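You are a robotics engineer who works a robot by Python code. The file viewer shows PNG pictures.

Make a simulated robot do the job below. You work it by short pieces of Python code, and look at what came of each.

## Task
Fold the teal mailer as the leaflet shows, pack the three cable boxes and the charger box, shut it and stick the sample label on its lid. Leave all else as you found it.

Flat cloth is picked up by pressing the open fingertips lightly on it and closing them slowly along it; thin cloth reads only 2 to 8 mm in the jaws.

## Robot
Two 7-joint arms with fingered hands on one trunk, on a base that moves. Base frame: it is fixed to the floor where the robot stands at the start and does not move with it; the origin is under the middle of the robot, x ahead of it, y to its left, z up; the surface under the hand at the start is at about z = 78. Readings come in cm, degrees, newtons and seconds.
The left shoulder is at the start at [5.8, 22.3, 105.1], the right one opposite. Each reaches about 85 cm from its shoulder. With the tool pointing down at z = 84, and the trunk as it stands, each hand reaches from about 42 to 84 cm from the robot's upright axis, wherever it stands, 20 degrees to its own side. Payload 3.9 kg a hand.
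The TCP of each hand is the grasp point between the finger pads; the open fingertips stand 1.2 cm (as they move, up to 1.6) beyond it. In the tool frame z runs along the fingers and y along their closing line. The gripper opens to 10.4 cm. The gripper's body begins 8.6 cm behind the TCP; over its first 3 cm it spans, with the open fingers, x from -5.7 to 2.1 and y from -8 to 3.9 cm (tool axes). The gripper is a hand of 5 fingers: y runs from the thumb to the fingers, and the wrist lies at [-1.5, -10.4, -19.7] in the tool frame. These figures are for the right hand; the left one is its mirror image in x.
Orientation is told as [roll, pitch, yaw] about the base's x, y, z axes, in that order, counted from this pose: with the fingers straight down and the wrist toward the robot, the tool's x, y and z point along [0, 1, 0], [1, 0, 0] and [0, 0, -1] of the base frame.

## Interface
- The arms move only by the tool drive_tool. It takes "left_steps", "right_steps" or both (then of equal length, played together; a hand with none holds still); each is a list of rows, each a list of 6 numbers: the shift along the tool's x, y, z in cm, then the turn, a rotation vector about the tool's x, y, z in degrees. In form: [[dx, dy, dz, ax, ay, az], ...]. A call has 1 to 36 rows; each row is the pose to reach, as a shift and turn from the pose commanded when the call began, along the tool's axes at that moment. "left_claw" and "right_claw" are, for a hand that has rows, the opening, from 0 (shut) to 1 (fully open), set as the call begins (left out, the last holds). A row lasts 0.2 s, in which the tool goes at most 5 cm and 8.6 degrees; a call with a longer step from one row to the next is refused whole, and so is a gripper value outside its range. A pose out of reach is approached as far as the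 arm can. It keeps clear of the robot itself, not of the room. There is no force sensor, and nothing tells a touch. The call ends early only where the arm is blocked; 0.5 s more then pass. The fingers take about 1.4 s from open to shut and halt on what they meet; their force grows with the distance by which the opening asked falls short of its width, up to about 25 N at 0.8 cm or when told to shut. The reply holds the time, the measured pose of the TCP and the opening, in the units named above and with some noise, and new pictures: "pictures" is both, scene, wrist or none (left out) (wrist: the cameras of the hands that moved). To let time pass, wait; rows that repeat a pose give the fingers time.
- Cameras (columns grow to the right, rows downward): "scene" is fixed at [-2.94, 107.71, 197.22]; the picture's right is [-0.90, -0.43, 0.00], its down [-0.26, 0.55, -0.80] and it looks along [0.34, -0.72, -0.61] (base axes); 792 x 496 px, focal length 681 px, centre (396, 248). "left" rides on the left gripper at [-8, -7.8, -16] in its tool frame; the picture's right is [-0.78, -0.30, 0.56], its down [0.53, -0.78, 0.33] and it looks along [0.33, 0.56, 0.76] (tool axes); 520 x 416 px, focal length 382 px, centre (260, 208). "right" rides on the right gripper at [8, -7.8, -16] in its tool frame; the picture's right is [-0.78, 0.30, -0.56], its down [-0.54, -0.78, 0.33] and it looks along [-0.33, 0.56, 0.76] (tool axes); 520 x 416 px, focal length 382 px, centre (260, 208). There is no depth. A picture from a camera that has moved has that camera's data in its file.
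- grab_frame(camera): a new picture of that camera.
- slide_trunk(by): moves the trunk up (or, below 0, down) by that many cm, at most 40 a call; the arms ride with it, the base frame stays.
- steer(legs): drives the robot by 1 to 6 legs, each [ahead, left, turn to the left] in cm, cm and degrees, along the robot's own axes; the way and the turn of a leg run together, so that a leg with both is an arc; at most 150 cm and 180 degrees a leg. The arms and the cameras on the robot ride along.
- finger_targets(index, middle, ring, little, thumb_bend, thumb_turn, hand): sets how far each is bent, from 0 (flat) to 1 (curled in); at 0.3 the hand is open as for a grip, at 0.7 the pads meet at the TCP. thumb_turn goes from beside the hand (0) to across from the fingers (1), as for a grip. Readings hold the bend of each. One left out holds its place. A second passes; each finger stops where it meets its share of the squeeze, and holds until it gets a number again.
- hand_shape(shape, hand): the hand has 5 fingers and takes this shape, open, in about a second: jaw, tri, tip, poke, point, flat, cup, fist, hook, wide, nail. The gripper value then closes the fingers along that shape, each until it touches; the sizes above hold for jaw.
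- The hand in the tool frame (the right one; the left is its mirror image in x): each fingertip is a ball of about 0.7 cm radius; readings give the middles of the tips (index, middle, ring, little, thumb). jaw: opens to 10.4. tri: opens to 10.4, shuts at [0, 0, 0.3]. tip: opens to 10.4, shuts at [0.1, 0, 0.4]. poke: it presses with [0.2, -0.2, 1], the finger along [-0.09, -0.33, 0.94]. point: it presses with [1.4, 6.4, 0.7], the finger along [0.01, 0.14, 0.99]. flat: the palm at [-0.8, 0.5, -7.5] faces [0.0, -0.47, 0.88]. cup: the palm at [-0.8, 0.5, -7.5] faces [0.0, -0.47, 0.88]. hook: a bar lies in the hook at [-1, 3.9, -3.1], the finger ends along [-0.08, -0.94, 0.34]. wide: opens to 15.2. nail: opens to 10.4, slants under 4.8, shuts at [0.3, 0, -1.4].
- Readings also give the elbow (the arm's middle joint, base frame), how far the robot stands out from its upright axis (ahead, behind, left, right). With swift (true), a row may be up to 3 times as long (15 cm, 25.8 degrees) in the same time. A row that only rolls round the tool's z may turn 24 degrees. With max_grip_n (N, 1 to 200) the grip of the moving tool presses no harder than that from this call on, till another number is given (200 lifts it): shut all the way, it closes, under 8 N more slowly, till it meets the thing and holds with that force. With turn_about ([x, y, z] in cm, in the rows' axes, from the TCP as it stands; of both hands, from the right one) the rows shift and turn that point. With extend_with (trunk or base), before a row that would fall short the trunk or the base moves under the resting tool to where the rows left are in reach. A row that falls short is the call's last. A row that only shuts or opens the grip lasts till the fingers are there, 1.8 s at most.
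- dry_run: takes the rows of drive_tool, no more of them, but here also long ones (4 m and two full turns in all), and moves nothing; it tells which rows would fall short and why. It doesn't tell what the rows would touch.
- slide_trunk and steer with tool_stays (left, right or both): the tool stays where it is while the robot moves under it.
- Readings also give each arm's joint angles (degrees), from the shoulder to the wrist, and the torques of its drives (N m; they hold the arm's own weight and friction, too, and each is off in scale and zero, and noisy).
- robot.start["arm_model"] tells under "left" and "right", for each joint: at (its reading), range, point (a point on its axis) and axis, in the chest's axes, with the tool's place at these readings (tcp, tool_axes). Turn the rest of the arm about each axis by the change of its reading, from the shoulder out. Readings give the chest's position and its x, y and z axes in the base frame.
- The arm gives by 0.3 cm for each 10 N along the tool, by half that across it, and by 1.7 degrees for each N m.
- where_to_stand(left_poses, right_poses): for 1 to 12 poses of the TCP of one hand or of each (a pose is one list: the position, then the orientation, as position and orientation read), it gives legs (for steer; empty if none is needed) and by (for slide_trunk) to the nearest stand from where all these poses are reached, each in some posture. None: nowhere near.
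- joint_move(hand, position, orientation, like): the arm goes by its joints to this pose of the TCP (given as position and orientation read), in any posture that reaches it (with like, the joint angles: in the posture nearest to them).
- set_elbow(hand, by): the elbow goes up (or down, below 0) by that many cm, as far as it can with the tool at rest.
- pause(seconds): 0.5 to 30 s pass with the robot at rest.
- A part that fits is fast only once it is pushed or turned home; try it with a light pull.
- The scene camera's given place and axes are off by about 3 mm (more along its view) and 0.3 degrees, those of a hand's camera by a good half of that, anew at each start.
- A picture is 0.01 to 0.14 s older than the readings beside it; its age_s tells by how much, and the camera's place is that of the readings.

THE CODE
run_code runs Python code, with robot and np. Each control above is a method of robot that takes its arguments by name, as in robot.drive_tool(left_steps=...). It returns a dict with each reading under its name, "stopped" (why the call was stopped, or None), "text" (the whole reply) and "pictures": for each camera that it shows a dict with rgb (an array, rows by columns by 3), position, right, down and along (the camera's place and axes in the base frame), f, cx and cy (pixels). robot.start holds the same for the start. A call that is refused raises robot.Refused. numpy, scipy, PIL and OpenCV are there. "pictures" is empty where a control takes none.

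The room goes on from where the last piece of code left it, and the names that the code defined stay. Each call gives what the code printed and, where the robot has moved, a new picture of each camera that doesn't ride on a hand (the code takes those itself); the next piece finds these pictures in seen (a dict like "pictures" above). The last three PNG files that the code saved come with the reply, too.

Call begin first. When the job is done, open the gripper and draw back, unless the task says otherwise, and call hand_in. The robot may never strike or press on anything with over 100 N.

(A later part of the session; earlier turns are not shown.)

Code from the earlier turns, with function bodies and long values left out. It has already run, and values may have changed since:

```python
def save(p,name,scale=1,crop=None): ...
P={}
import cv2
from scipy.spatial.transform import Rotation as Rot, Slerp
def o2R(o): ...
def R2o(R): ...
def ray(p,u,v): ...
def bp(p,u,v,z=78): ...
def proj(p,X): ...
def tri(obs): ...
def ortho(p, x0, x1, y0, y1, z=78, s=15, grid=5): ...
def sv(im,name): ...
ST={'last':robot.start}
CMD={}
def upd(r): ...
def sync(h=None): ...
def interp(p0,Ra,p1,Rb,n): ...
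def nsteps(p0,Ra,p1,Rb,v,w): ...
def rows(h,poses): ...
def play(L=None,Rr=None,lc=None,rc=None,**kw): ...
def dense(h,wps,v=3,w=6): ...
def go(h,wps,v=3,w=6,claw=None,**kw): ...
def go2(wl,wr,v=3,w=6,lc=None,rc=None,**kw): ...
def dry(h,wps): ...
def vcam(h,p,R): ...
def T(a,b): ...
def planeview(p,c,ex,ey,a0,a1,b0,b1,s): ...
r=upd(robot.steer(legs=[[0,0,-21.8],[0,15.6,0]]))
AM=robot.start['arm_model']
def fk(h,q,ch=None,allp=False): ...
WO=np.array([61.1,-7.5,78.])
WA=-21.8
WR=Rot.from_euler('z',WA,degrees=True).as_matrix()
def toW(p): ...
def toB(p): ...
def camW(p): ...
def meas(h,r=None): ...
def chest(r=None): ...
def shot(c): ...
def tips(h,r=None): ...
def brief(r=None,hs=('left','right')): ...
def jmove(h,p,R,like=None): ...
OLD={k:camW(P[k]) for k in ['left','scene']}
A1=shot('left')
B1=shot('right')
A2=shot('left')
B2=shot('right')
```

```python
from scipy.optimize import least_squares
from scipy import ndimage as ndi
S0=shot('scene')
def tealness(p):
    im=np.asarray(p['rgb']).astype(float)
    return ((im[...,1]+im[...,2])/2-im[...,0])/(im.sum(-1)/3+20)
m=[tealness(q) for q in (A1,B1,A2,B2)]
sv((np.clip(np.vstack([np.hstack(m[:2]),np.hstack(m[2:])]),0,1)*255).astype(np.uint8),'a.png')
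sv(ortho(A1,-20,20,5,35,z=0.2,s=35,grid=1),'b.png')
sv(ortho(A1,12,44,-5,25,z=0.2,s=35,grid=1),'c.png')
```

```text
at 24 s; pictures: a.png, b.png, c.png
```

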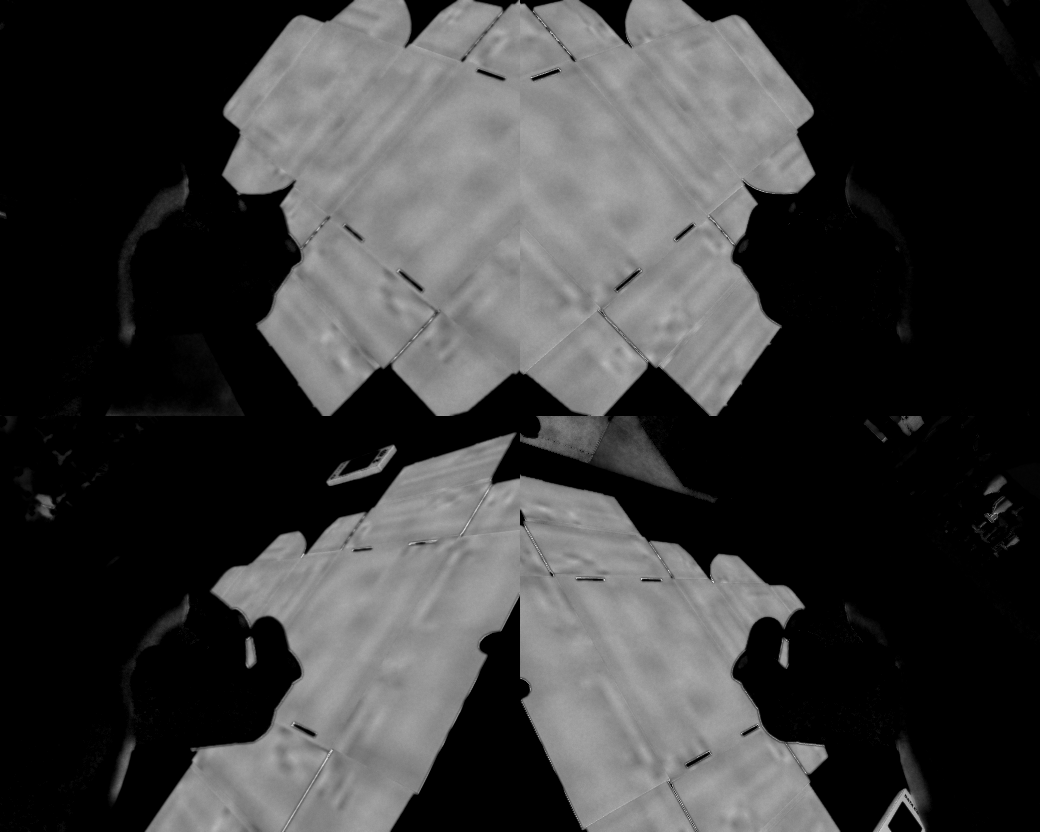

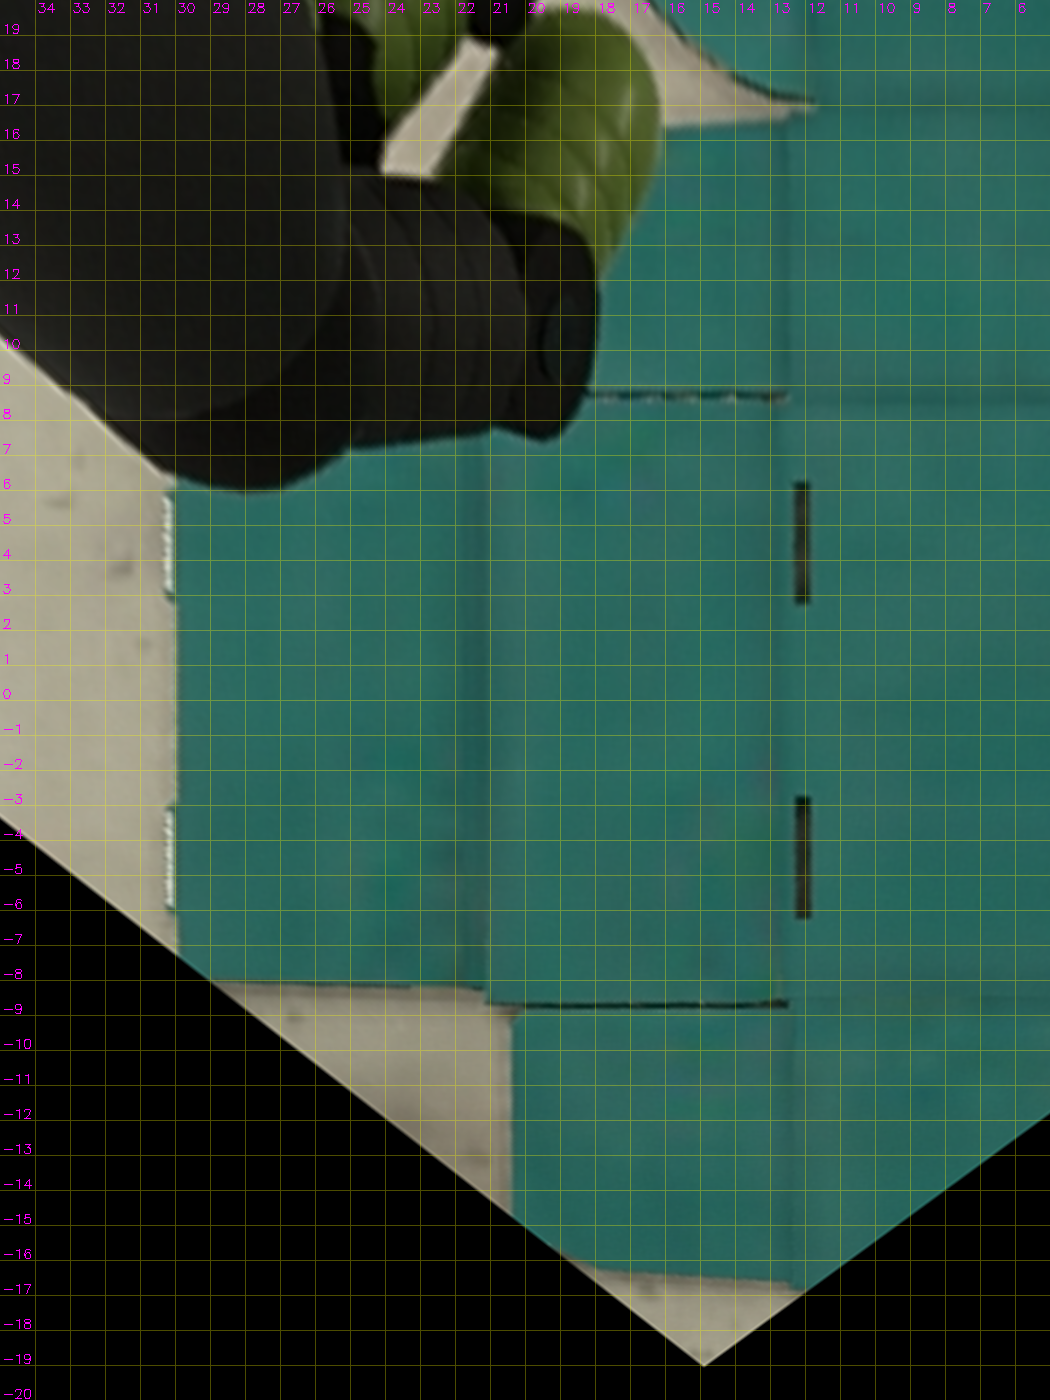

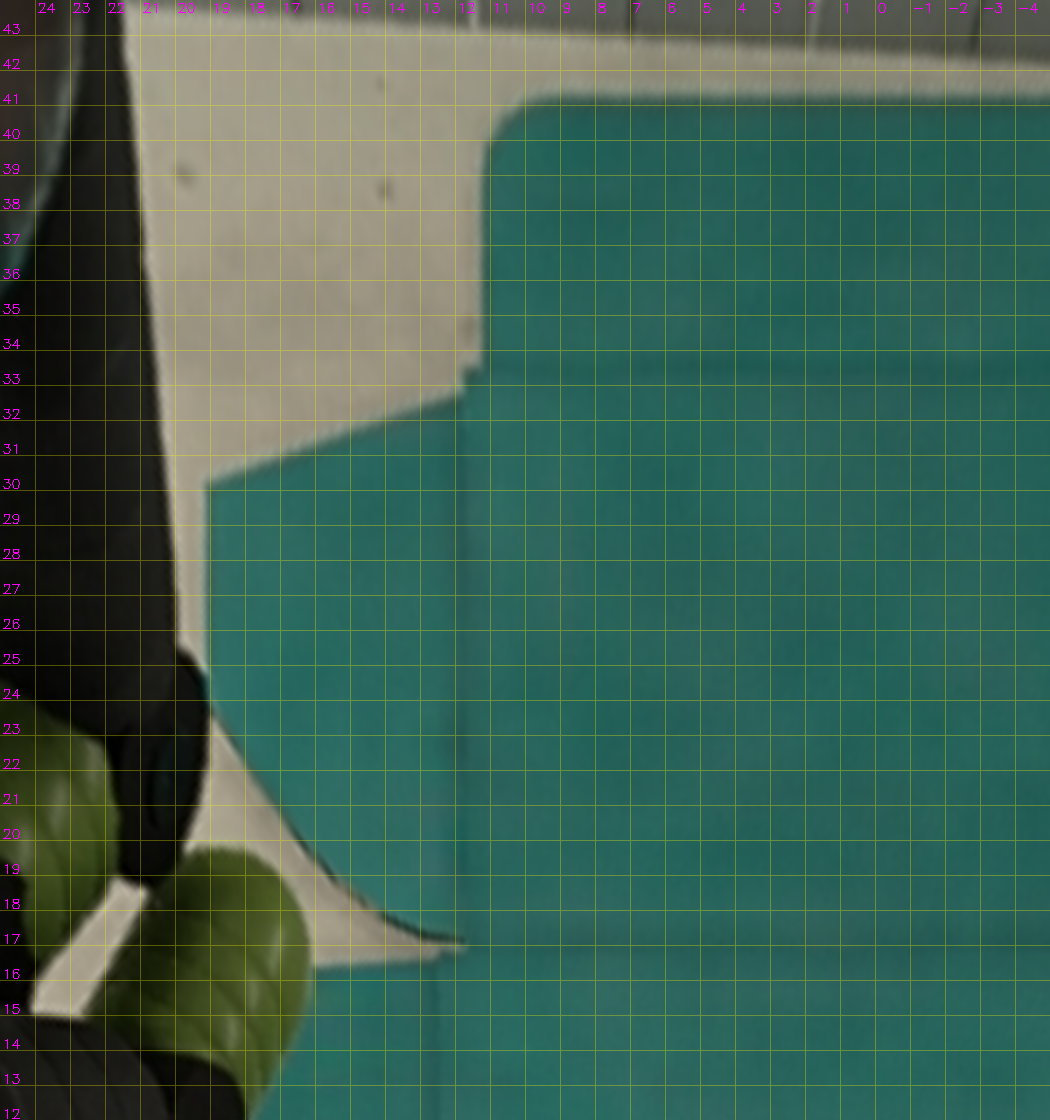

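```python
G=dict(a=8.55,b=12.85,H=8.3,wb=12.5,ear=7.9,lidL=16.5,lidb=11.75,wing=7.3,tuck=7.6,tb=11.3,so=8.3,sp=0.65,si=8.2,sy=12.15,wx0=24.0,wx1=30.0,wx2=32.7,ia=7.9,ib=8.25,e1=16.2,e2=15.2)
HN=['F','B','FL','FR','BL','BR','SL','SR','PL','PR','IL','IR','Lid','WL','WR','T']
def rot4(p,ax,deg):
    M=np.eye(4);R=Rot.from_rotvec(np.array(ax,float)*np.radians(deg)).as_matrix();M[:3,:3]=R;M[:3,3]=np.array(p)-R@np.array(p,float);return M
def ap(M,X): X=np.asarray(X,float);return X@M[:3,:3].T+M[:3,3]
def frames(st,g=None):
    g=g or G;a,b,H=g['a'],g['b'],g['H'];q=lambda k:st.get(k,0)
    M={};B=rot4([0,0,0],[0,0,1],q('yaw'));B[:3,3]=[q('x'),q('y'),st.get('z',0.15)];M['base']=B
    M['F']=B@rot4([-a,0,0],[0,1,0],q('F'));M['B']=B@rot4([a,0,0],[0,-1,0],q('B'))
    M['Lid']=M['B']@rot4([a+H,0,0],[0,-1,0],q('Lid'));M['T']=M['Lid']@rot4([a+H+g['lidL'],0,0],[0,-1,0],q('T'))
    for s,n in((1,'L'),(-1,'R')):
        ax=[s,0,0]
        M['F'+n]=M['F']@rot4([0,s*g['wb'],0],ax,q('F'+n));M['B'+n]=M['B']@rot4([0,s*g['wb'],0],ax,q('B'+n))
        M['S'+n]=B@rot4([0,s*b,0],ax,q('S'+n));M['P'+n]=M['S'+n]@rot4([0,s*(b+g['so']),0],ax,q('P'+n))
        M['I'+n]=M['P'+n]@rot4([0,s*(b+g['so']+g['sp']),0],ax,q('I'+n))
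        M['W'+n]=M['Lid']@rot4([0,s*g['lidb'],0],ax,q('W'+n))
    return M
def polys(g=None):
    g=g or G;a,b,H,wb=g['a'],g['b'],g['H'],g['wb'];L0=a+H;L1=L0+g['lidL'];T1=L1+g['tuck'];lb=g['lidb'];tb=g['tb']
    D={'base':[(-a,-b),(a,-b),(a,b),(-a,b)],'F':[(-a,wb),(-L0,wb),(-L0,1),(-L0+.7,.7),(-L0+1,0),(-L0+.7,-.7),(-L0,-1),(-L0,-wb),(-a,-wb)],
       'B':[(a,-wb),(L0,-wb),(L0,wb),(a,wb)],'Lid':[(L0,-lb),(L1,-lb),(L1,lb),(L0,lb)],
       'T':[(L1,-tb),(T1-2,-tb),(T1-.6,-tb+.6),(T1,-tb+2),(T1,tb-2),(T1-.6,tb-.6),(T1-2,tb),(L1,tb)]}
    for s,n in((1,'L'),(-1,'R')):
        e=wb+g['ear'];y1=b+g['so'];y2=y1+g['sp'];y3=y2+g['si']
        ear=[(a+.2,wb),(a+.2,e),(g['e2'],e),(g['e1'],e-2),(L0-.25,wb)]
        D['B'+n]=[(x,s*y) for x,y in ear];D['F'+n]=[(-x,s*y) for x,y in ear]
        D['S'+n]=[(-a,s*b),(-a,s*y1),(a,s*y1),(a,s*b)];D['P'+n]=[(-g['ib'],s*y1),(-g['ib'],s*y2),(g['ib'],s*y2),(g['ib'],s*y1)]
        D['I'+n]=[(-g['ib'],s*y2),(-g['ia'],s*y3),(g['ia'],s*y3),(g['ib'],s*y2)]
        D['W'+n]=[(L0+.2,s*lb),(L0+.7,s*(lb+1.8)),(L0+2,s*(lb+3.6)),(L0+4.3,s*(lb+5.6)),(g['wx0'],s*(lb+g['wing'])),(g['wx1'],s*(lb+g['wing'])),(g['wx2'],s*lb)]
    return {k:np.c_[np.array(v,float),np.zeros(len(v))] for k,v in D.items()}
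FREE={'F':[1,6],'T':[0,3,6]}
for n in 'LR':
    FREE['F'+n]=[1,2,3];FREE['B'+n]=[1,2,3];FREE['I'+n]=[0,1,2];FREE['W'+n]=[4,5]
CC={'left':np.zeros(6),'right':np.zeros(6),'scene':np.zeros(6)}
def corr(p,c):
    A=np.array([p['right'],p['down'],p['along']]).T
    u,_,vt=np.linalg.svd(A);A=u@vt
    A2=A@Rot.from_rotvec(np.radians(c[3:])).as_matrix()
    q=dict(p);q['position']=np.array(p['position'])+A@c[:3];q['right'],q['down'],q['along']=A2.T;return q
def samp(im,uv): return ndi.map_coordinates(im,[uv[...,1]-.5,uv[...,0]-.5],order=1,mode='nearest')
def edge_obs(p,st,g,rng=6):
    M=frames(st,g);D=polys(g);t=tealness(p);br=np.asarray(p['rgb']).astype(float);Rr=br[...,0];h,w=t.shape;out=[]
    for k,es in FREE.items():
        V=D[k];c=V.mean(0)
        for e in es:
            a,b=V[e],V[(e+1)%len(V)];n=max(2,int(np.linalg.norm(b-a)/0.8))
            ua,ub,uc=proj(p,ap(M[k],[a,b,c]));d=(ub-ua)/np.linalg.norm(ub-ua);nn=np.array([-d[1],d[0]])
            if nn@(ua-uc)<0: nn=-nn
            for f in np.linspace(.15,.85,n):
                u=proj(p,ap(M[k],a+(b-a)*f))
                if not(rng+3<u[0]<w-rng-3 and rng+3<u[1]<h-rng-3): continue
                s=np.arange(-rng,rng+.1,.25);uv=u+s[:,None]*nn;tv=samp(t,uv);rv=samp(Rr,uv)
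                if tv[0]<.4 or tv[-1]>.15 or rv[-1]<110 or samp(br[...,2],uv)[-1]<90: continue
                gv=samp(br[...,1],uv);g0=gv[:4].mean();r0=rv[:4].mean()
                dev=np.abs(gv-g0)/ (g0*0.6)
                bright=(rv-r0)/(rv[-1]-r0)
                i=np.argmax((bright>.5)|((g0-gv)/g0>.3))
                out.append((k,e,f,u+s[i]*nn,nn))
    return out
def slot_obs(p,st,g):
    M=frames(st,g);out=[];im=np.asarray(p['rgb']).astype(float);t=tealness(p);h,w=t.shape
    for sx in(1,-1):
        for sy in(1,-1):
            u=proj(p,ap(M['base'],[sx*4.5,sy*g['sy'],0]))
            if not(20<u[0]<w-20 and 12<u[1]<h-12): continue
            lab,n=ndi.label(t<.42);best=None
            for i in np.unique(lab[int(u[1])-7:int(u[1])+8,int(u[0])-7:int(u[0])+8]):
                if i and 12<(lab==i).sum()<400:
                    c=np.array(ndi.center_of_mass(lab==i))[::-1]+.5
                    if np.linalg.norm(c-u)<7: best=c
            if best is not None: out.append((sx,sy,best))
    return out
VIEWS=[('left',A1),('left',A2),('left',OLD['left']),('right',B1),('right',B2),('scene',S0),('scene',OLD['scene'])]
gk=['H','ear','lidL','wing','tuck','tb','si','sy','wx1','wx2','ia','e1','e2'];sk=['x','y','yaw','z']+[k for k in HN if k not in('PL','PR')]
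x=np.r_[[G[k] for k in gk],[0,0,0,.15],np.zeros(len(sk)-4),np.zeros(18)];x0=x.copy()
sig=np.r_[np.full(len(gk),.4),[1,1,1,.5],np.full(len(sk)-4,3.),[.2]*3,[.2]*3,[.2]*3,[.2]*3,[.3,.3,.6],[.3]*3]
def unpack(x):
    g=dict(G);g.update(zip(gk,x));st=dict(zip(sk,x[len(gk):]));c=x[-18:].reshape(3,6);return g,st,dict(zip(['left','right','scene'],c))
for it in range(3):
    g,st,cc=unpack(x)
    OB=[(h,p,edge_obs(corr(p,cc[h]),st,g,6 if h!='scene' else 4),slot_obs(corr(p,cc[h]),st,g)) for h,p in VIEWS]
    def res(x):
        g,st,cc=unpack(x);M=frames(st,g);D=polys(g);r=[]
        for h,p,eo,so in OB:
            q=corr(p,cc[h])
            X=np.array([ap(M[k],D[k][e]+(D[k][(e+1)%len(D[k])]-D[k][e])*f) for k,e,f,u,nn in eo])
            r+=list(((proj(q,X)-np.array([o[3] for o in eo]))*np.array([o[4] for o in eo])).sum(1))
            for sx,sy,u in so: r+=list(3*(proj(q,ap(M['base'],[sx*4.5,sy*g['sy'],0]))-u))
        return np.r_[r,(x-x0)/sig]
    o=least_squares(res,x,loss='soft_l1',max_nfev=10);x=o.x
    print([(len(e),len(s)) for _,_,e,s in OB],np.median(np.abs(o.fun)))
g,st,cc=unpack(x);print({k:round(float(v),2) for k,v in g.items()});print({k:round(float(v),2) for k,v in st.items()});print(cc)
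```

```text
[(81, 3), (105, 3), (60, 4), (48, 3), (80, 4), (192, 3), (168, 2)] 0.22079215267068575
[(75, 3), (105, 3), (58, 4), (73, 3), (96, 4), (205, 3), (183, 2)] 0.1631424850710412
[(75, 3), (105, 3), (56, 4), (73, 3), (94, 4), (203, 3), (179, 2)] 0.2208116630852975
{'a': 8.55, 'b': 12.85, 'H': 8.12, 'wb': 12.5, 'ear': 8.01, 'lidL': 16.51, 'lidb': 11.75, 'wing': 7.39, 'tuck': 7.61, 'tb': 11.26, 'so': 8.3, 'sp': 0.65, 'si': 8.15, 'sy': 12.17, 'wx0': 24.0, 'wx1': 30.0, 'wx2': 32.6, 'ia': 7.88, 'ib': 8.25, 'e1': 16.15, 'e2': 14.82}
{'x': -0.02, 'y': -0.39, 'yaw': 0.43, 'z': 0.53, 'F': 0.35, 'B': 1.13, 'FL': 0.31, 'FR': 1.54, 'BL': 0.12, 'BR': 1.2, 'SL': 0.37, 'SR': 1.12, 'IL': -0.07, 'IR': -0.59, 'Lid': -1.25, 'WL': -0.65, 'WR': 0.63, 'T': 0.47}
{'left': array([-0.07, -0.23,  0.01, -0.07,  0.11, -0.39]), 'right': array([ 0.43, -0.07, -0.03,  0.2 ,  0.2 , -0.17]), 'scene': array([-0.21, -0.03,  0.17, -0.09,  0.09, -0.06])}
at 24 s; pictures: none, as the robot has not moved
```

```python
G.update({k:float(v) for k,v in g.items()});G['H']=8.2;CC=cc
def shot(c):
    r=robot.grab_frame(camera=c);raw=camW(r['pictures'][c]);P[c]=corr(raw,CC[c]);P[c]['raw']=raw;return P[c]
upd(robot.hand_shape(shape='nail',hand='right'))
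def fing(h,r=None):
    r=r or ST['last'];print(h,r[h+'_shape'],'op',r[h+'_opening'],'bend',r[h+'_bend'],'tips',r[h+'_fingertips'])
fing('right')
go2([((-12,16,9),o2R([0,-35,-50]))],[((-10,-6,11),o2R([0,0,25]))],rc=0.45);brief();fing('right')
p=shot('left');print(proj(p,tips('right')));save(p,'a.png',2.5)
```

```text
right nail op 9.39 bend [0.32, 0.93, 0.97, 0.97, 0.34, 0.97] tips [[-0.04, 5.67, 0.38], [-0.95, -0.37, -4.79], [-2.48, -0.97, -5.74], [-3.62, -0.92, -6.27], [0.25, -5.57, 0.31]]
t=27.5 
 l p=[-12.18  16.07   8.79] o=[ -0.1 -35.1 -49.8] op=9.59 err=[-0.18  0.07 -0.21] aerr=0.2 j=[ 65  76 -68 125  83 -13  -7] el=[-46  53  22]
 r p=[-10.16  -6.1   10.86] o=[-0.2 -0.2 25.1] op=4.67 err=[-0.16 -0.1  -0.14] aerr=0.3 j=[-52 147  63 117  71 -51  68] el=[-28 -39  40]
right nail op 4.67 bend [0.6, 0.93, 0.95, 0.96, 0.39, 1.0] tips [[0.1, 3.11, -1.38], [-0.86, -0.35, -4.69], [-2.55, -0.71, -5.5], [-3.62, -0.79, -6.22], [0.16, -3.08, -1.52]]
[[349.75  64.54]
 [366.47  -1.76]
 [366.44 -17.13]
 [363.44 -27.43]
 [421.35  13.02]]
at 28 s; pictures: scene, a.png
```

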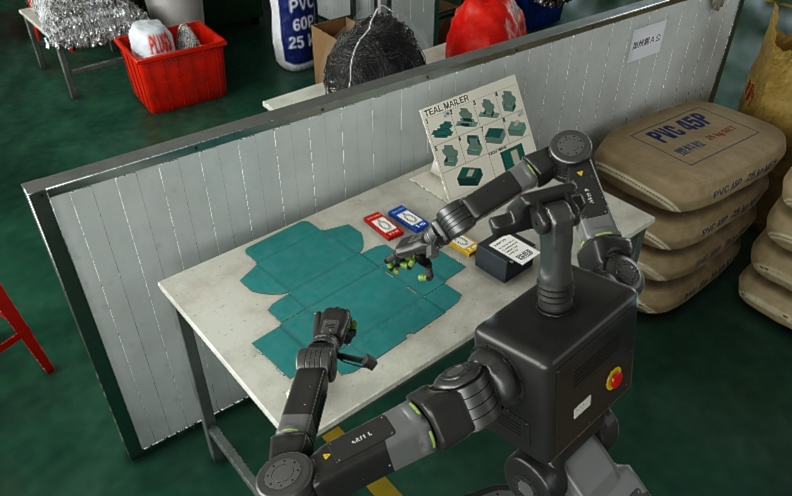

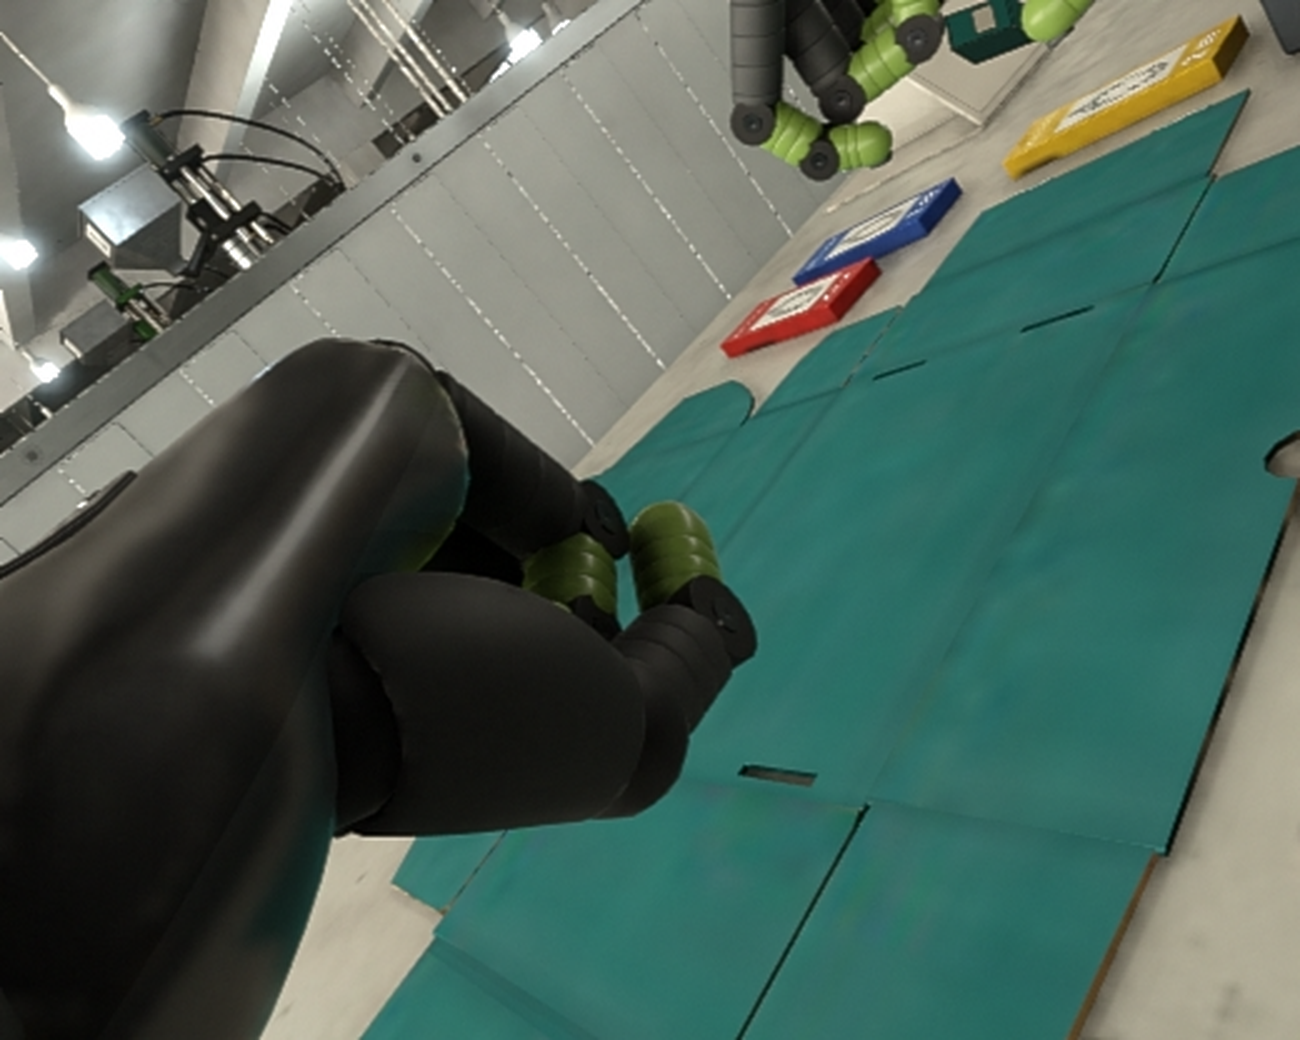

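```python
def look(p,X,width=20,W=1000,H=750):
    o=np.array(p['position']);al=np.array(X,float)-o;d=np.linalg.norm(al);al/=d
    rt=np.cross(al,[0,0,1.]);rt/=np.linalg.norm(rt);dn=np.cross(al,rt);f=W*d/width
    uu,vv=np.meshgrid(np.arange(W)+.5-W/2,np.arange(H)+.5-H/2)
    D=al+uu[...,None]/f*rt+vv[...,None]/f*dn
    uv=proj(p,o+D*50).astype(np.float32)
    im=cv2.remap(np.asarray(p['rgb']).astype(np.uint8),uv[...,0]-.5,uv[...,1]-.5,cv2.INTER_CUBIC)
    return dict(rgb=im,position=o,right=rt,down=dn,along=al,f=f,cx=W/2,cy=H/2)
def gam(im,g=.7): return (255*(np.asarray(im)/255.)**g).astype(np.uint8)
def mark(q,X,col=(255,0,0),r=3):
    for u in proj(q,np.atleast_2d(X)): cv2.circle(q['rgb'],(int(u[0]),int(u[1])),r,col,-1)
go2([((-12,16,12),o2R([0,-42,-58]))],[((-10,-3,6.5),o2R([0,0,10]))]);brief();fing('right')
p=shot('left');q=look(p,CMD['right'][0]+[0,0,4],20,1200,900);q['rgb']=gam(q['rgb']);mark(q,tips('right'));sv(q['rgb'],'a.png')
p=shot('right');save(p,'b.png',2)
```

```text
t=29.1 
 l p=[-12.09  15.98  10.92] o=[ -0.3 -39.6 -55.3] op=9.59 err=[-0.09 -0.02 -1.08] aerr=3.5 j=[ 61  76 -61 122 125 -15 -49] el=[-46  53  22]
 r p=[-10.02  -5.17   9.05] o=[-0.1 -0.2 18.8] op=4.67 err=[-0.02 -2.17  2.55] aerr=8.8 j=[-66 147  77 117  62 -66  74] el=[-26 -39  33]
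right nail op 4.67 bend [0.6, 0.93, 0.95, 0.96, 0.39, 1.0] tips [[0.1, 3.11, -1.38], [-0.86, -0.35, -4.69], [-2.55, -0.71, -5.5], [-3.62, -0.79, -6.22], [0.16, -3.08, -1.52]]
at 29 s; pictures: scene, a.png, b.png
```

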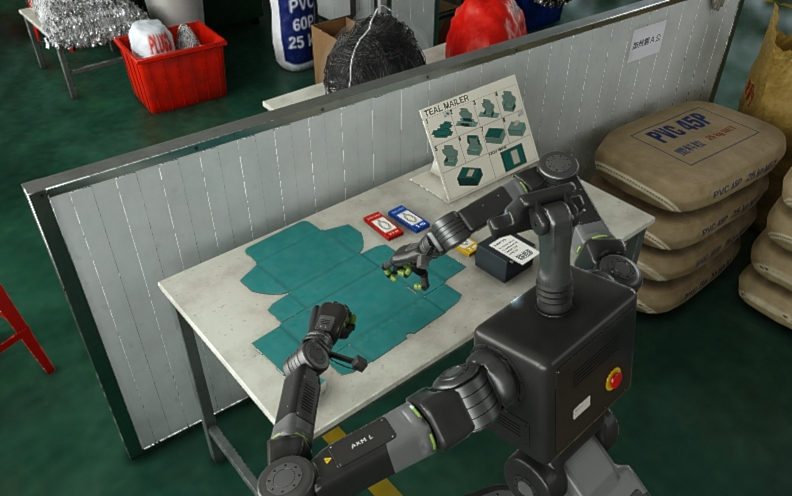

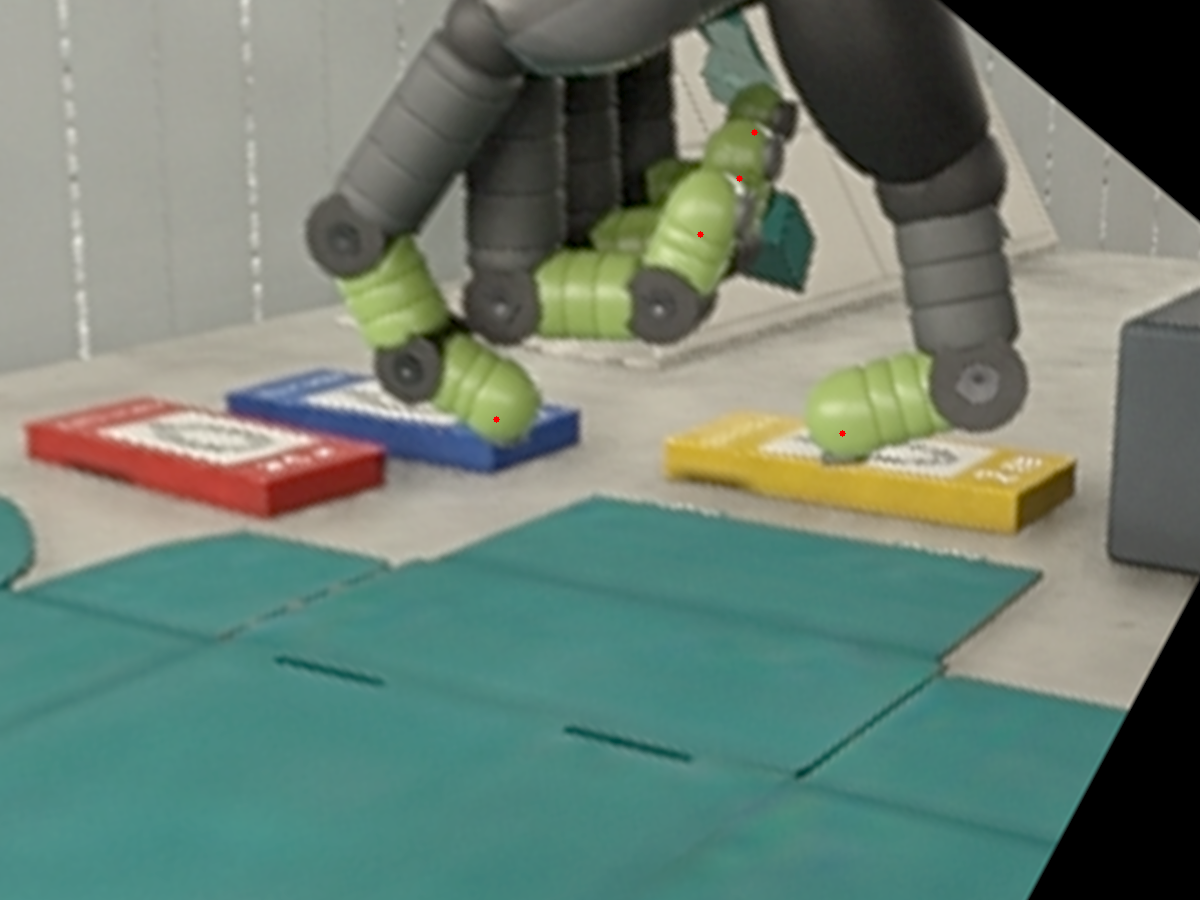

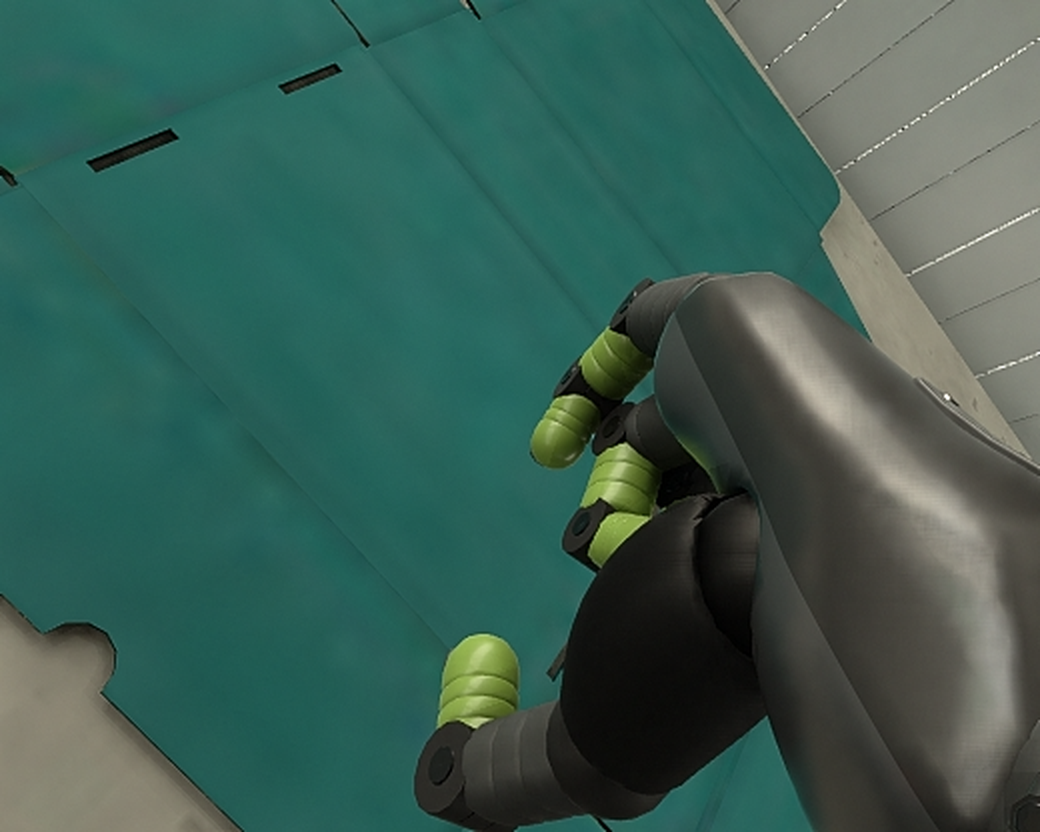

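```python
print(ST['last']['text']);print(ST['last'].keys())
def ik(h,p,R,q0,ch=None,wq=0.02,mid=0.0):
    lo,hi=np.array(AM[h]['range']).T;q=np.clip(np.array(q0,float),lo+1,hi-1);q0=q.copy()
    for it in range(80):
        tp,TR,pts,axs=fk(h,q,ch,True)
        e=np.r_[np.array(p)-tp,20*Rot.from_matrix(R@TR.T).as_rotvec()]
        J=np.vstack([np.cross(axs,tp-pts).T,20*axs.T])
        Ji=J.T@np.linalg.inv(J@J.T+np.eye(6)*1.0)
        u=(q-(lo+hi)/2)/((hi-lo)/2)
        dq=Ji@e
        if mid and it<60: dq=dq-(np.eye(7)-np.linalg.pinv(J)@J)@(mid*u**3)
        n=np.abs(dq).max()
        if n>.3: dq*=.3/n
        q=np.clip(q+np.degrees(dq),lo+.5,hi-.5)
        if np.linalg.norm(e)<.02 and (not mid or it>=60): break
    return q,float(np.linalg.norm(e)),pts
for q0 in [[90,50,-60,110,80,-80,30],[-50,140,60,110,70,-50,68],[20,110,0,120,100,-60,30]]:
    q,e,pts=ik('right',(-10,-6,16),o2R([0,0,20]),q0,mid=.3);print(np.round(q),e,pts[3],pts[5])
```

```text
time: 29.1
left_position: [55.81, 11.83, 88.92]
left_orientation: [-0.3, -39.6, -77.1]
left_opening: 9.59
left_shape: fist
left_bend: [1.0, 1.0, 1.0, 1.0, 0.85, 0.84]
left_fingertips: [[-0.58, -0.47, -5.7], [0.92, -0.61, -5.72], [2.48, -0.95, -6.19], [3.72, -1.0, -6.78], [-2.02, 1.77, -1.9]]
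left_joint angles: [60.7, 76.2, -61.2, 122.3, 124.8, -15.1, -48.6]
left_joint torques: [8.94, 5.87, 6.91, 1.65, 0.15, 0.81, -0.01]
left_elbow: [38.21, 58.9, 99.55]
right_position: [49.88, -8.58, 87.05]
right_orientation: [-0.1, -0.2, -3.0]
right_opening: 4.67
right_shape: nail
right_bend: [0.6, 0.93, 0.95, 0.96, 0.39, 1.0]
right_fingertips: [[0.1, 3.11, -1.38], [-0.86, -0.35, -4.69], [-2.55, -0.71, -5.5], [-3.62, -0.79, -6.22], [0.16, -3.08, -1.52]]
right_joint angles: [-66.0, 146.6, 77.3, 117.1, 62.5, -66.1, 73.6]
right_joint torques: [15.23, 0.54, 6.63, -0.32, -0.88, 0.22, 0.05]
right_elbow: [22.49, -34.09, 111.43]
right hand out of reach, approached as far as the arm can: row 2 (row 2: joint 1, 2 at its end (1 is at the shoulder); short by 1.3 cm and 4.0 degrees)
left joints allow a turn about the tool's z of: [180.0, 0.0]
right joints allow a turn about the tool's z of: [0.0, -70.0]
trunk travel left (down, up): [-17.5, 21.7]
robot x, y, heading: [5.61, 14.25, -21.6]
stands out: [56.0, 42.4, 61.0, 45.4]
chest position: [7.59, 13.62, 105.49]
chest axes: [[0.9154, -0.365, -0.1697], [0.3702, 0.929, -0.001], [0.158, -0.0619, 0.9855]]
dict_keys(['stopped', 'text', 'time', 'left_position', 'left_orientation', 'left_opening', 'left_shape', 'left_bend', 'left_fingertips', 'left_joint angles', 'left_joint torques', 'left_elbow', 'right_position', 'right_orientation', 'right_opening', 'right_shape', 'right_bend', 'right_fingertips', 'right_joint angles', 'right_joint torques', 'right_elbow', 'right hand out of reach, approached as far as the arm can', "left joints allow a turn about the tool's z of", "right joints allow a turn about the tool's z of", 'trunk travel left (down, up)', 'robot x, y, heading', 'stands out', 'chest position', 'chest axes', 'pictures'])
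[104.  36. -78. 115.  67. -82.  60.] 2.2244363482099926e-08 [-26.01 -39.86  29.46] [-19.3  -10.98  35.72]
[-44. 146.  64. 115.  81. -55.  68.] 0.7451086531832736 [-30.3  -38.86  43.03] [-19.13 -11.62  35.85]
[-44. 146.  64. 115.  81. -55.  68.] 0.7451086615395259 [-30.3  -38.86  43.03] [-19.13 -11.62  35.85]
at 29 s; pictures: none, as the robot has not moved
```

```python
class Short(Exception): pass
def play(L=None,Rr=None,lc=None,rc=None,soft=False,**kw):
    n=len(L or Rr); r=None
    for i in range(0,n,36):
        a=dict(kw)
        if L: a['left_steps']=rows('left',L[i:i+36])
        if Rr: a['right_steps']=rows('right',Rr[i:i+36])
        if i==0 and lc is not None: a['left_claw']=lc
        if i==0 and rc is not None: a['right_claw']=rc
        r=upd(robot.drive_tool(**a))
        if L: CMD['left']=L[i:i+36][-1]
        if Rr: CMD['right']=Rr[i:i+36][-1]
        bad=[k+': '+str(r[k]) for k in r if 'out of reach' in k or 'short' in k]
        if r['stopped'] or bad:
            print('STOPPED',r['stopped'],bad);brief()
            if L: sync('left')
            if Rr: sync('right')
            if not soft: raise Short()
            break
    return r
sync()
go2([((-12,24,25),o2R([0,-20,-40]))],[((-12,-18,28),o2R([0,-10,20]))]);brief()
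q,e,pts=ik('right',(-12,-18,28),o2R([0,-10,20]),[100,50,-70,115,70,-70,40],mid=.3);print(q,e)
jmove('right',(-12,-18,28),o2R([0,-10,20]),like=q);brief()
```

```text
t=31.4 
 l p=[-12.24  23.8   25.21] o=[ -0.1 -20.1 -39.9] op=9.59 err=[-0.24 -0.2   0.21] aerr=0.2 j=[ 93  77 -56 119  98 -57   5] el=[-45  53  28]
 r p=[-12.03 -17.86  27.84] o=[ 0.2 -9.9 20.1] op=4.66 err=[-0.03  0.14 -0.16] aerr=0.3 j=[-40 121  79 121  88 -66  47] el=[-39 -50  39]
[109.07  56.55 -63.37 120.68  79.31 -83.54  44.84] 1.173193399693063e-09
t=36.8 
 l p=[-12.23  23.77  25.24] o=[ -0.1 -20.2 -40. ] op=9.59 err=[-0.23 -0.23  0.24] aerr=0.2 j=[ 98  78 -60 119 100 -57   5] el=[-45  53  27]
 r p=[-11.88 -17.93  27.95] o=[  0.2 -10.   19.8] op=4.66 err=[ 0.12  0.07 -0.05] aerr=0.3 j=[108  55 -60 120  80 -86  45] el=[-34 -49  31]
at 37 s; pictures: scene
```

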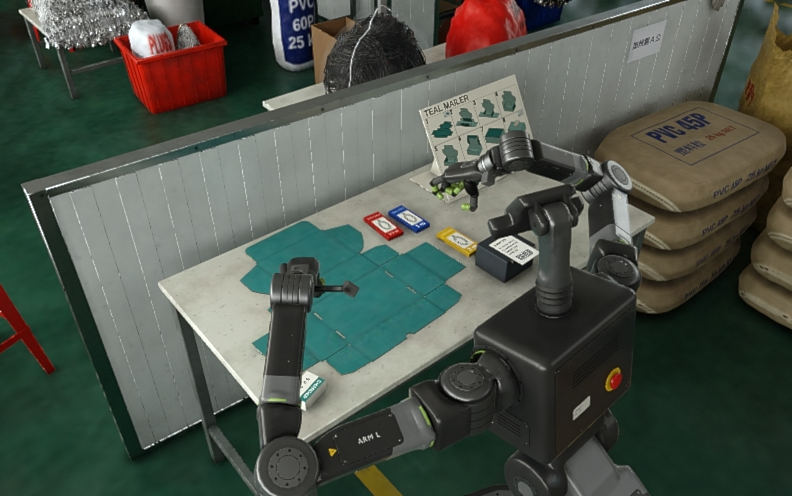

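```python
go2([((-11,20,16),o2R([0,-38,-62]))],[((-10,-8,10),o2R([0,0,0]))]);brief()
FT=[];ims=[];HV=[]
def ft(h,**k): return upd(robot.finger_targets(hand=h,**k))
for b,tb,tt in [(0,0,1),(.15,.15,1),(.3,.3,1),(.45,.45,1),(.6,.6,1),(.7,.7,1),(.85,0,.5),(1,0,0)]:
    r=ft('right',index=b,middle=b,ring=b,little=b,thumb_bend=tb,thumb_turn=tt);fing('right');FT.append((r['right_bend'],r['right_fingertips']))
    p=shot('left');HV.append((p,meas('right')))
    pos,R=meas('right')
    im=gam(planeview(p,pos+R@np.array([.6,0,0]),-R[:,1],-R[:,2],-13,11,-3,17,20))
    for k in range(-12,12,2): cv2.line(im,((k+13)*20,0),((k+13)*20,400),(255,255,0) if k==0 else (120,120,60),1)
    for k in range(-2,17,2): cv2.line(im,(0,(17-k)*20),(480,(17-k)*20),(255,255,0) if k==0 else (120,120,60),1)
    ims.append(im)
sv(np.vstack([np.hstack(ims[:3]),np.hstack(ims[3:6]),np.hstack(ims[6:]+[ims[0]*0])]),'a.png')
```

```text
t=38.7 
 l p=[-11.22  20.08  16.17] o=[  0.2 -38.5 -61.7] op=9.59 err=[-0.22  0.08  0.17] aerr=0.7 j=[ 69  78 -59 114 141 -33 -59] el=[-46  53  23]
 r p=[-10.22  -7.77   9.94] o=[ 0.1  0.1 -0. ] op=4.66 err=[-0.22  0.23 -0.06] aerr=0.1 j=[ 95  33 -79 119  53 -94  81] el=[-25 -39  24]
right fingers op 11.2 bend [0.34, 0.76, 0.78, 0.8, 0.04, 1.0] tips [[0.88, 5.97, -0.9], [-1.05, 1.2, -1.92], [-2.61, 0.46, -2.66], [-3.9, 0.26, -3.77], [0.91, -6.82, -0.33]]
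right fingers op 11.85 bend [0.31, 0.41, 0.49, 0.61, 0.11, 0.97] tips [[0.64, 6.17, -0.22], [-1.19, 4.79, -0.31], [-2.74, 3.85, -0.92], [-4.04, 2.63, -2.31], [0.07, -7.09, -0.28]]
right fingers op 10.11 bend [0.32, 0.3, 0.38, 0.54, 0.33, 0.97] tips [[0.56, 5.53, 0.41], [-1.09, 5.93, 0.39], [-2.69, 4.93, -0.01], [-3.89, 3.2, -1.61], [0.0, -6.01, 0.15]]
right fingers op 8.17 bend [0.32, 0.45, 0.44, 0.49, 0.45, 0.99] tips [[0.68, 5.64, 0.34], [-1.09, 4.03, 0.39], [-2.72, 4.24, 0.1], [-4.19, 3.61, -1.1], [0.07, -4.01, 0.27]]
right fingers op 4.06 bend [0.46, 0.59, 0.6, 0.6, 0.6, 1.0] tips [[0.68, 3.42, 0.82], [-1.13, 2.1, 0.47], [-2.76, 2.04, 0.07], [-4.28, 2.25, -1.19], [0.08, -2.14, 0.29]]
right fingers op 0.16 bend [0.69, 0.7, 0.7, 0.7, 0.7, 1.0] tips [[0.57, 0.78, 0.41], [-1.17, 0.66, 0.32], [-2.83, 0.77, -0.08], [-4.3, 1.03, -1.31], [-0.02, -0.72, 0.27]]
right fingers op 5.79 bend [0.77, 0.8, 0.8, 0.8, 0.11, 0.78] tips [[0.51, -0.79, -0.73], [-0.99, -1.19, -1.49], [-2.37, -1.44, -1.9], [-3.56, -1.03, -2.63], [3.0, -7.59, -0.92]]
right fingers op 7.66 bend [0.85, 0.92, 0.92, 0.9, 0.0, 0.47] tips [[0.38, -1.81, -2.48], [-0.91, -1.94, -4.14], [-2.3, -2.33, -4.56], [-3.39, -2.0, -4.79], [7.7, -7.03, -3.62]]
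at 49 s; pictures: scene, a.png
```

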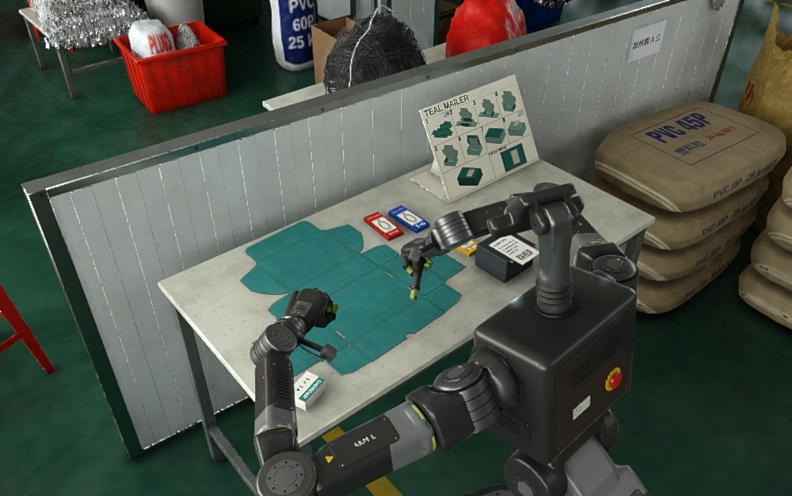

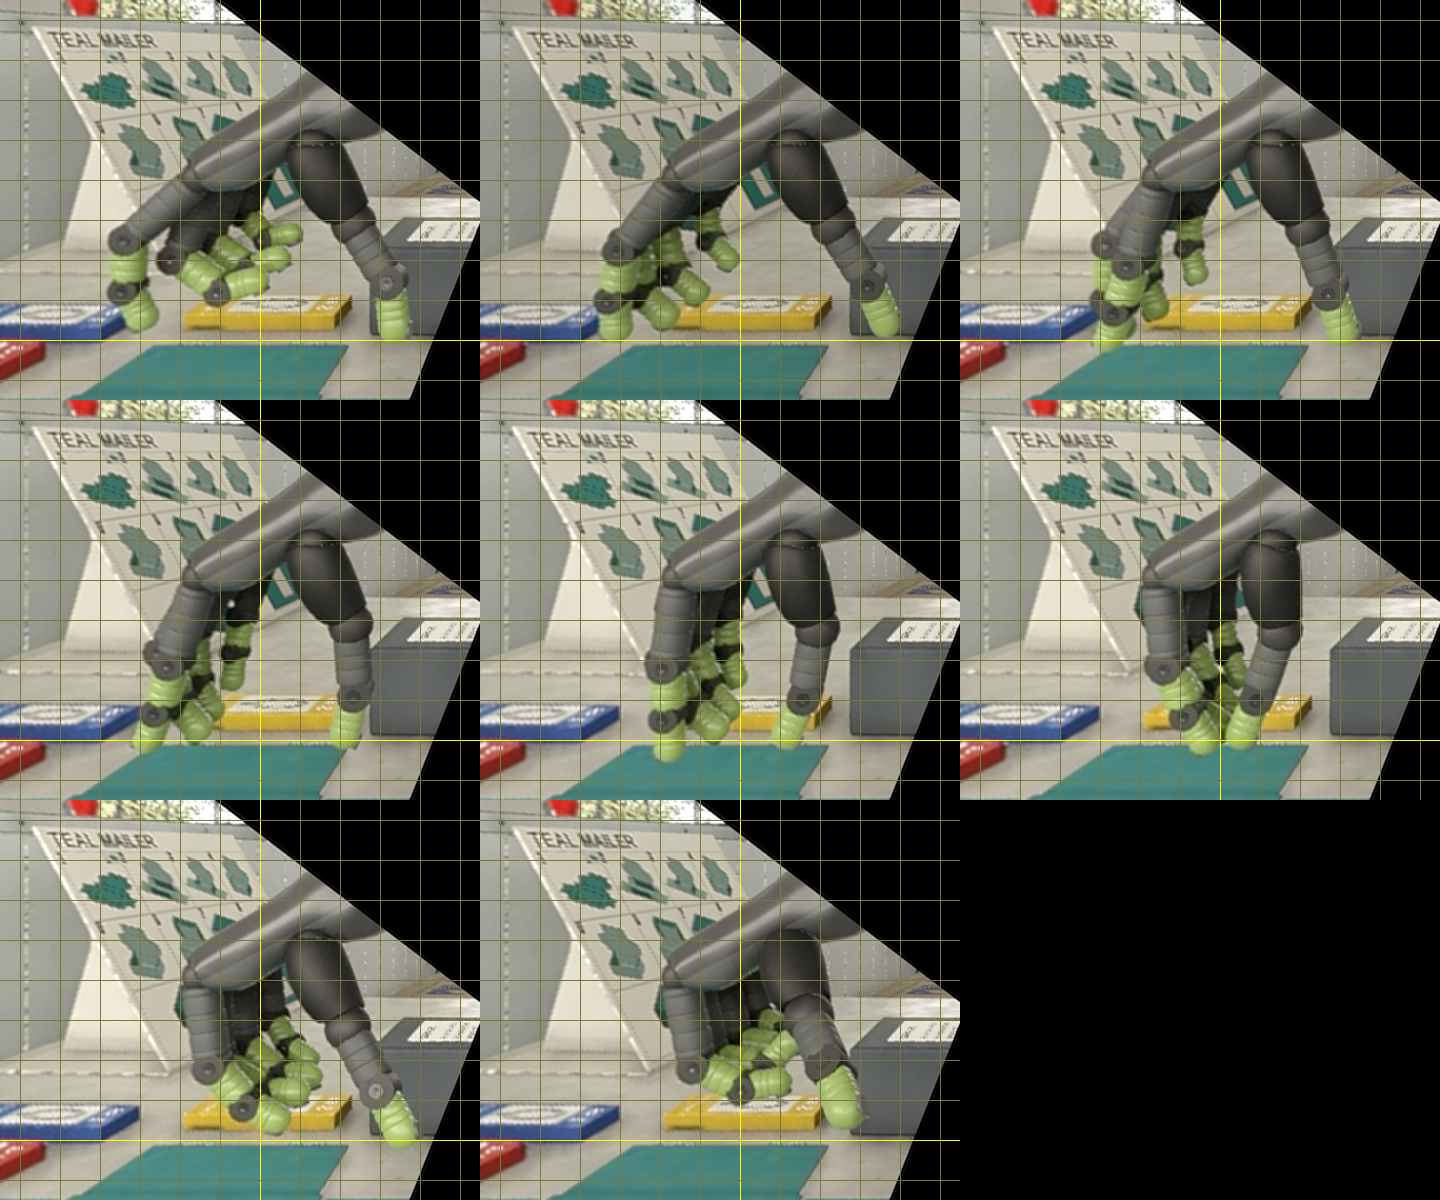

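```python
def wait(s=1): return upd(robot.pause(seconds=s))
def claw(h,v,**k):
    return play(L=[CMD['left']],lc=v,**k) if h=='left' else play(Rr=[CMD['right']],rc=v,**k)
def shape(h,s): return upd(robot.hand_shape(shape=s,hand=h))
def side(lbl):
    p=shot('left');pos,R=meas('right')
    im=gam(planeview(p,pos+R@np.array([.6,0,0]),-R[:,1],-R[:,2],-13,11,-3,17,20))
    ov=im.copy()
    for k in range(-12,12,2): cv2.line(ov,((k+13)*20,0),((k+13)*20,400),(255,255,0) if k==0 else (120,120,60),1)
    for k in range(-2,17,2): cv2.line(ov,(0,(17-k)*20),(480,(17-k)*20),(255,255,0) if k==0 else (120,120,60),1)
    im=cv2.addWeighted(im,.6,ov,.4,0);cv2.putText(im,lbl,(5,20),0,.7,(255,0,0),2);return im
ims=[];SH={}
for s,c in [('flat',None),('hook',None),('point',None),('poke',None),('wide',None),('jaw',1),('tip',0),('nail',0.45),('nail',0)]:
    shape('right',s)
    if c is not None: claw('right',c)
    wait(1);fing('right');ims.append(side('%s %s'%(s,c)));SH[(s,c)]=np.array(ST['last']['right_fingertips'])
sv(np.vstack([np.hstack(ims[:3]),np.hstack(ims[3:6]),np.hstack(ims[6:])]),'a.png')
```

```text
right flat op 0.01 bend [0.0, 0.0, 0.0, 0.01, 0.32, 0.0] tips [[1.2, 9.59, -2.43], [-1.12, 10.67, -1.9], [-3.24, 9.66, -2.32], [-5.54, 7.52, -3.58], [3.99, 5.68, -4.68]]
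right hook op 4.0 bend [0.59, 0.52, 0.57, 0.68, 0.77, 0.13] tips [[0.96, 3.33, -1.57], [-1.16, 3.71, -1.04], [-2.88, 3.21, -1.48], [-4.64, 2.11, -3.09], [4.88, 4.77, -4.21]]
right point op 9.62 bend [0.29, 1.0, 1.0, 1.0, 0.99, 0.87] tips [[1.42, 6.3, -0.02], [-0.92, -0.71, -5.72], [-2.5, -0.98, -6.32], [-3.73, -0.96, -6.63], [1.77, 3.06, -2.65]]
right poke op 0.01 bend [0.71, 0.93, 0.95, 0.96, 1.0, 1.0] tips [[0.24, 0.11, 0.33], [-0.94, -0.5, -4.69], [-2.55, -0.75, -5.49], [-3.73, -0.97, -6.22], [0.57, -0.34, -4.1]]
right wide op 15.1 bend [0.14, 0.16, 0.13, 0.0, 0.0, 1.0] tips [[0.62, 8.31, -1.4], [-1.06, 8.31, -1.4], [-2.8, 8.22, -1.71], [-4.53, 7.66, -3.81], [-0.03, -8.4, -1.48]]
right jaw op 9.81 bend [0.33, 0.3, 0.3, 0.32, 0.34, 0.97] tips [[0.64, 5.41, 0.35], [-1.09, 5.9, 0.4], [-2.73, 5.99, 0.06], [-4.18, 5.52, -1.79], [0.01, -5.98, 0.13]]
right tip op 0.8 bend [0.61, 0.93, 0.95, 0.96, 0.71, 1.0] tips [[0.09, 1.78, 0.36], [-0.98, -0.34, -4.72], [-2.48, -0.7, -5.51], [-3.57, -0.83, -6.12], [0.08, -0.52, 0.31]]
right nail op 4.59 bend [0.61, 0.93, 0.95, 0.96, 0.39, 1.0] tips [[0.2, 3.03, -1.44], [-0.98, -0.34, -4.72], [-2.48, -0.7, -5.51], [-3.74, -0.77, -6.2], [0.13, -3.18, -1.48]]
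right nail op 0.02 bend [0.77, 0.98, 1.0, 1.0, 0.51, 1.0] tips [[0.4, 0.31, -1.44], [-0.92, -0.27, -5.48], [-2.47, -0.75, -6.28], [-3.64, -0.61, -6.95], [0.23, -0.72, -1.47]]
at 79 s; pictures: scene, a.png
```

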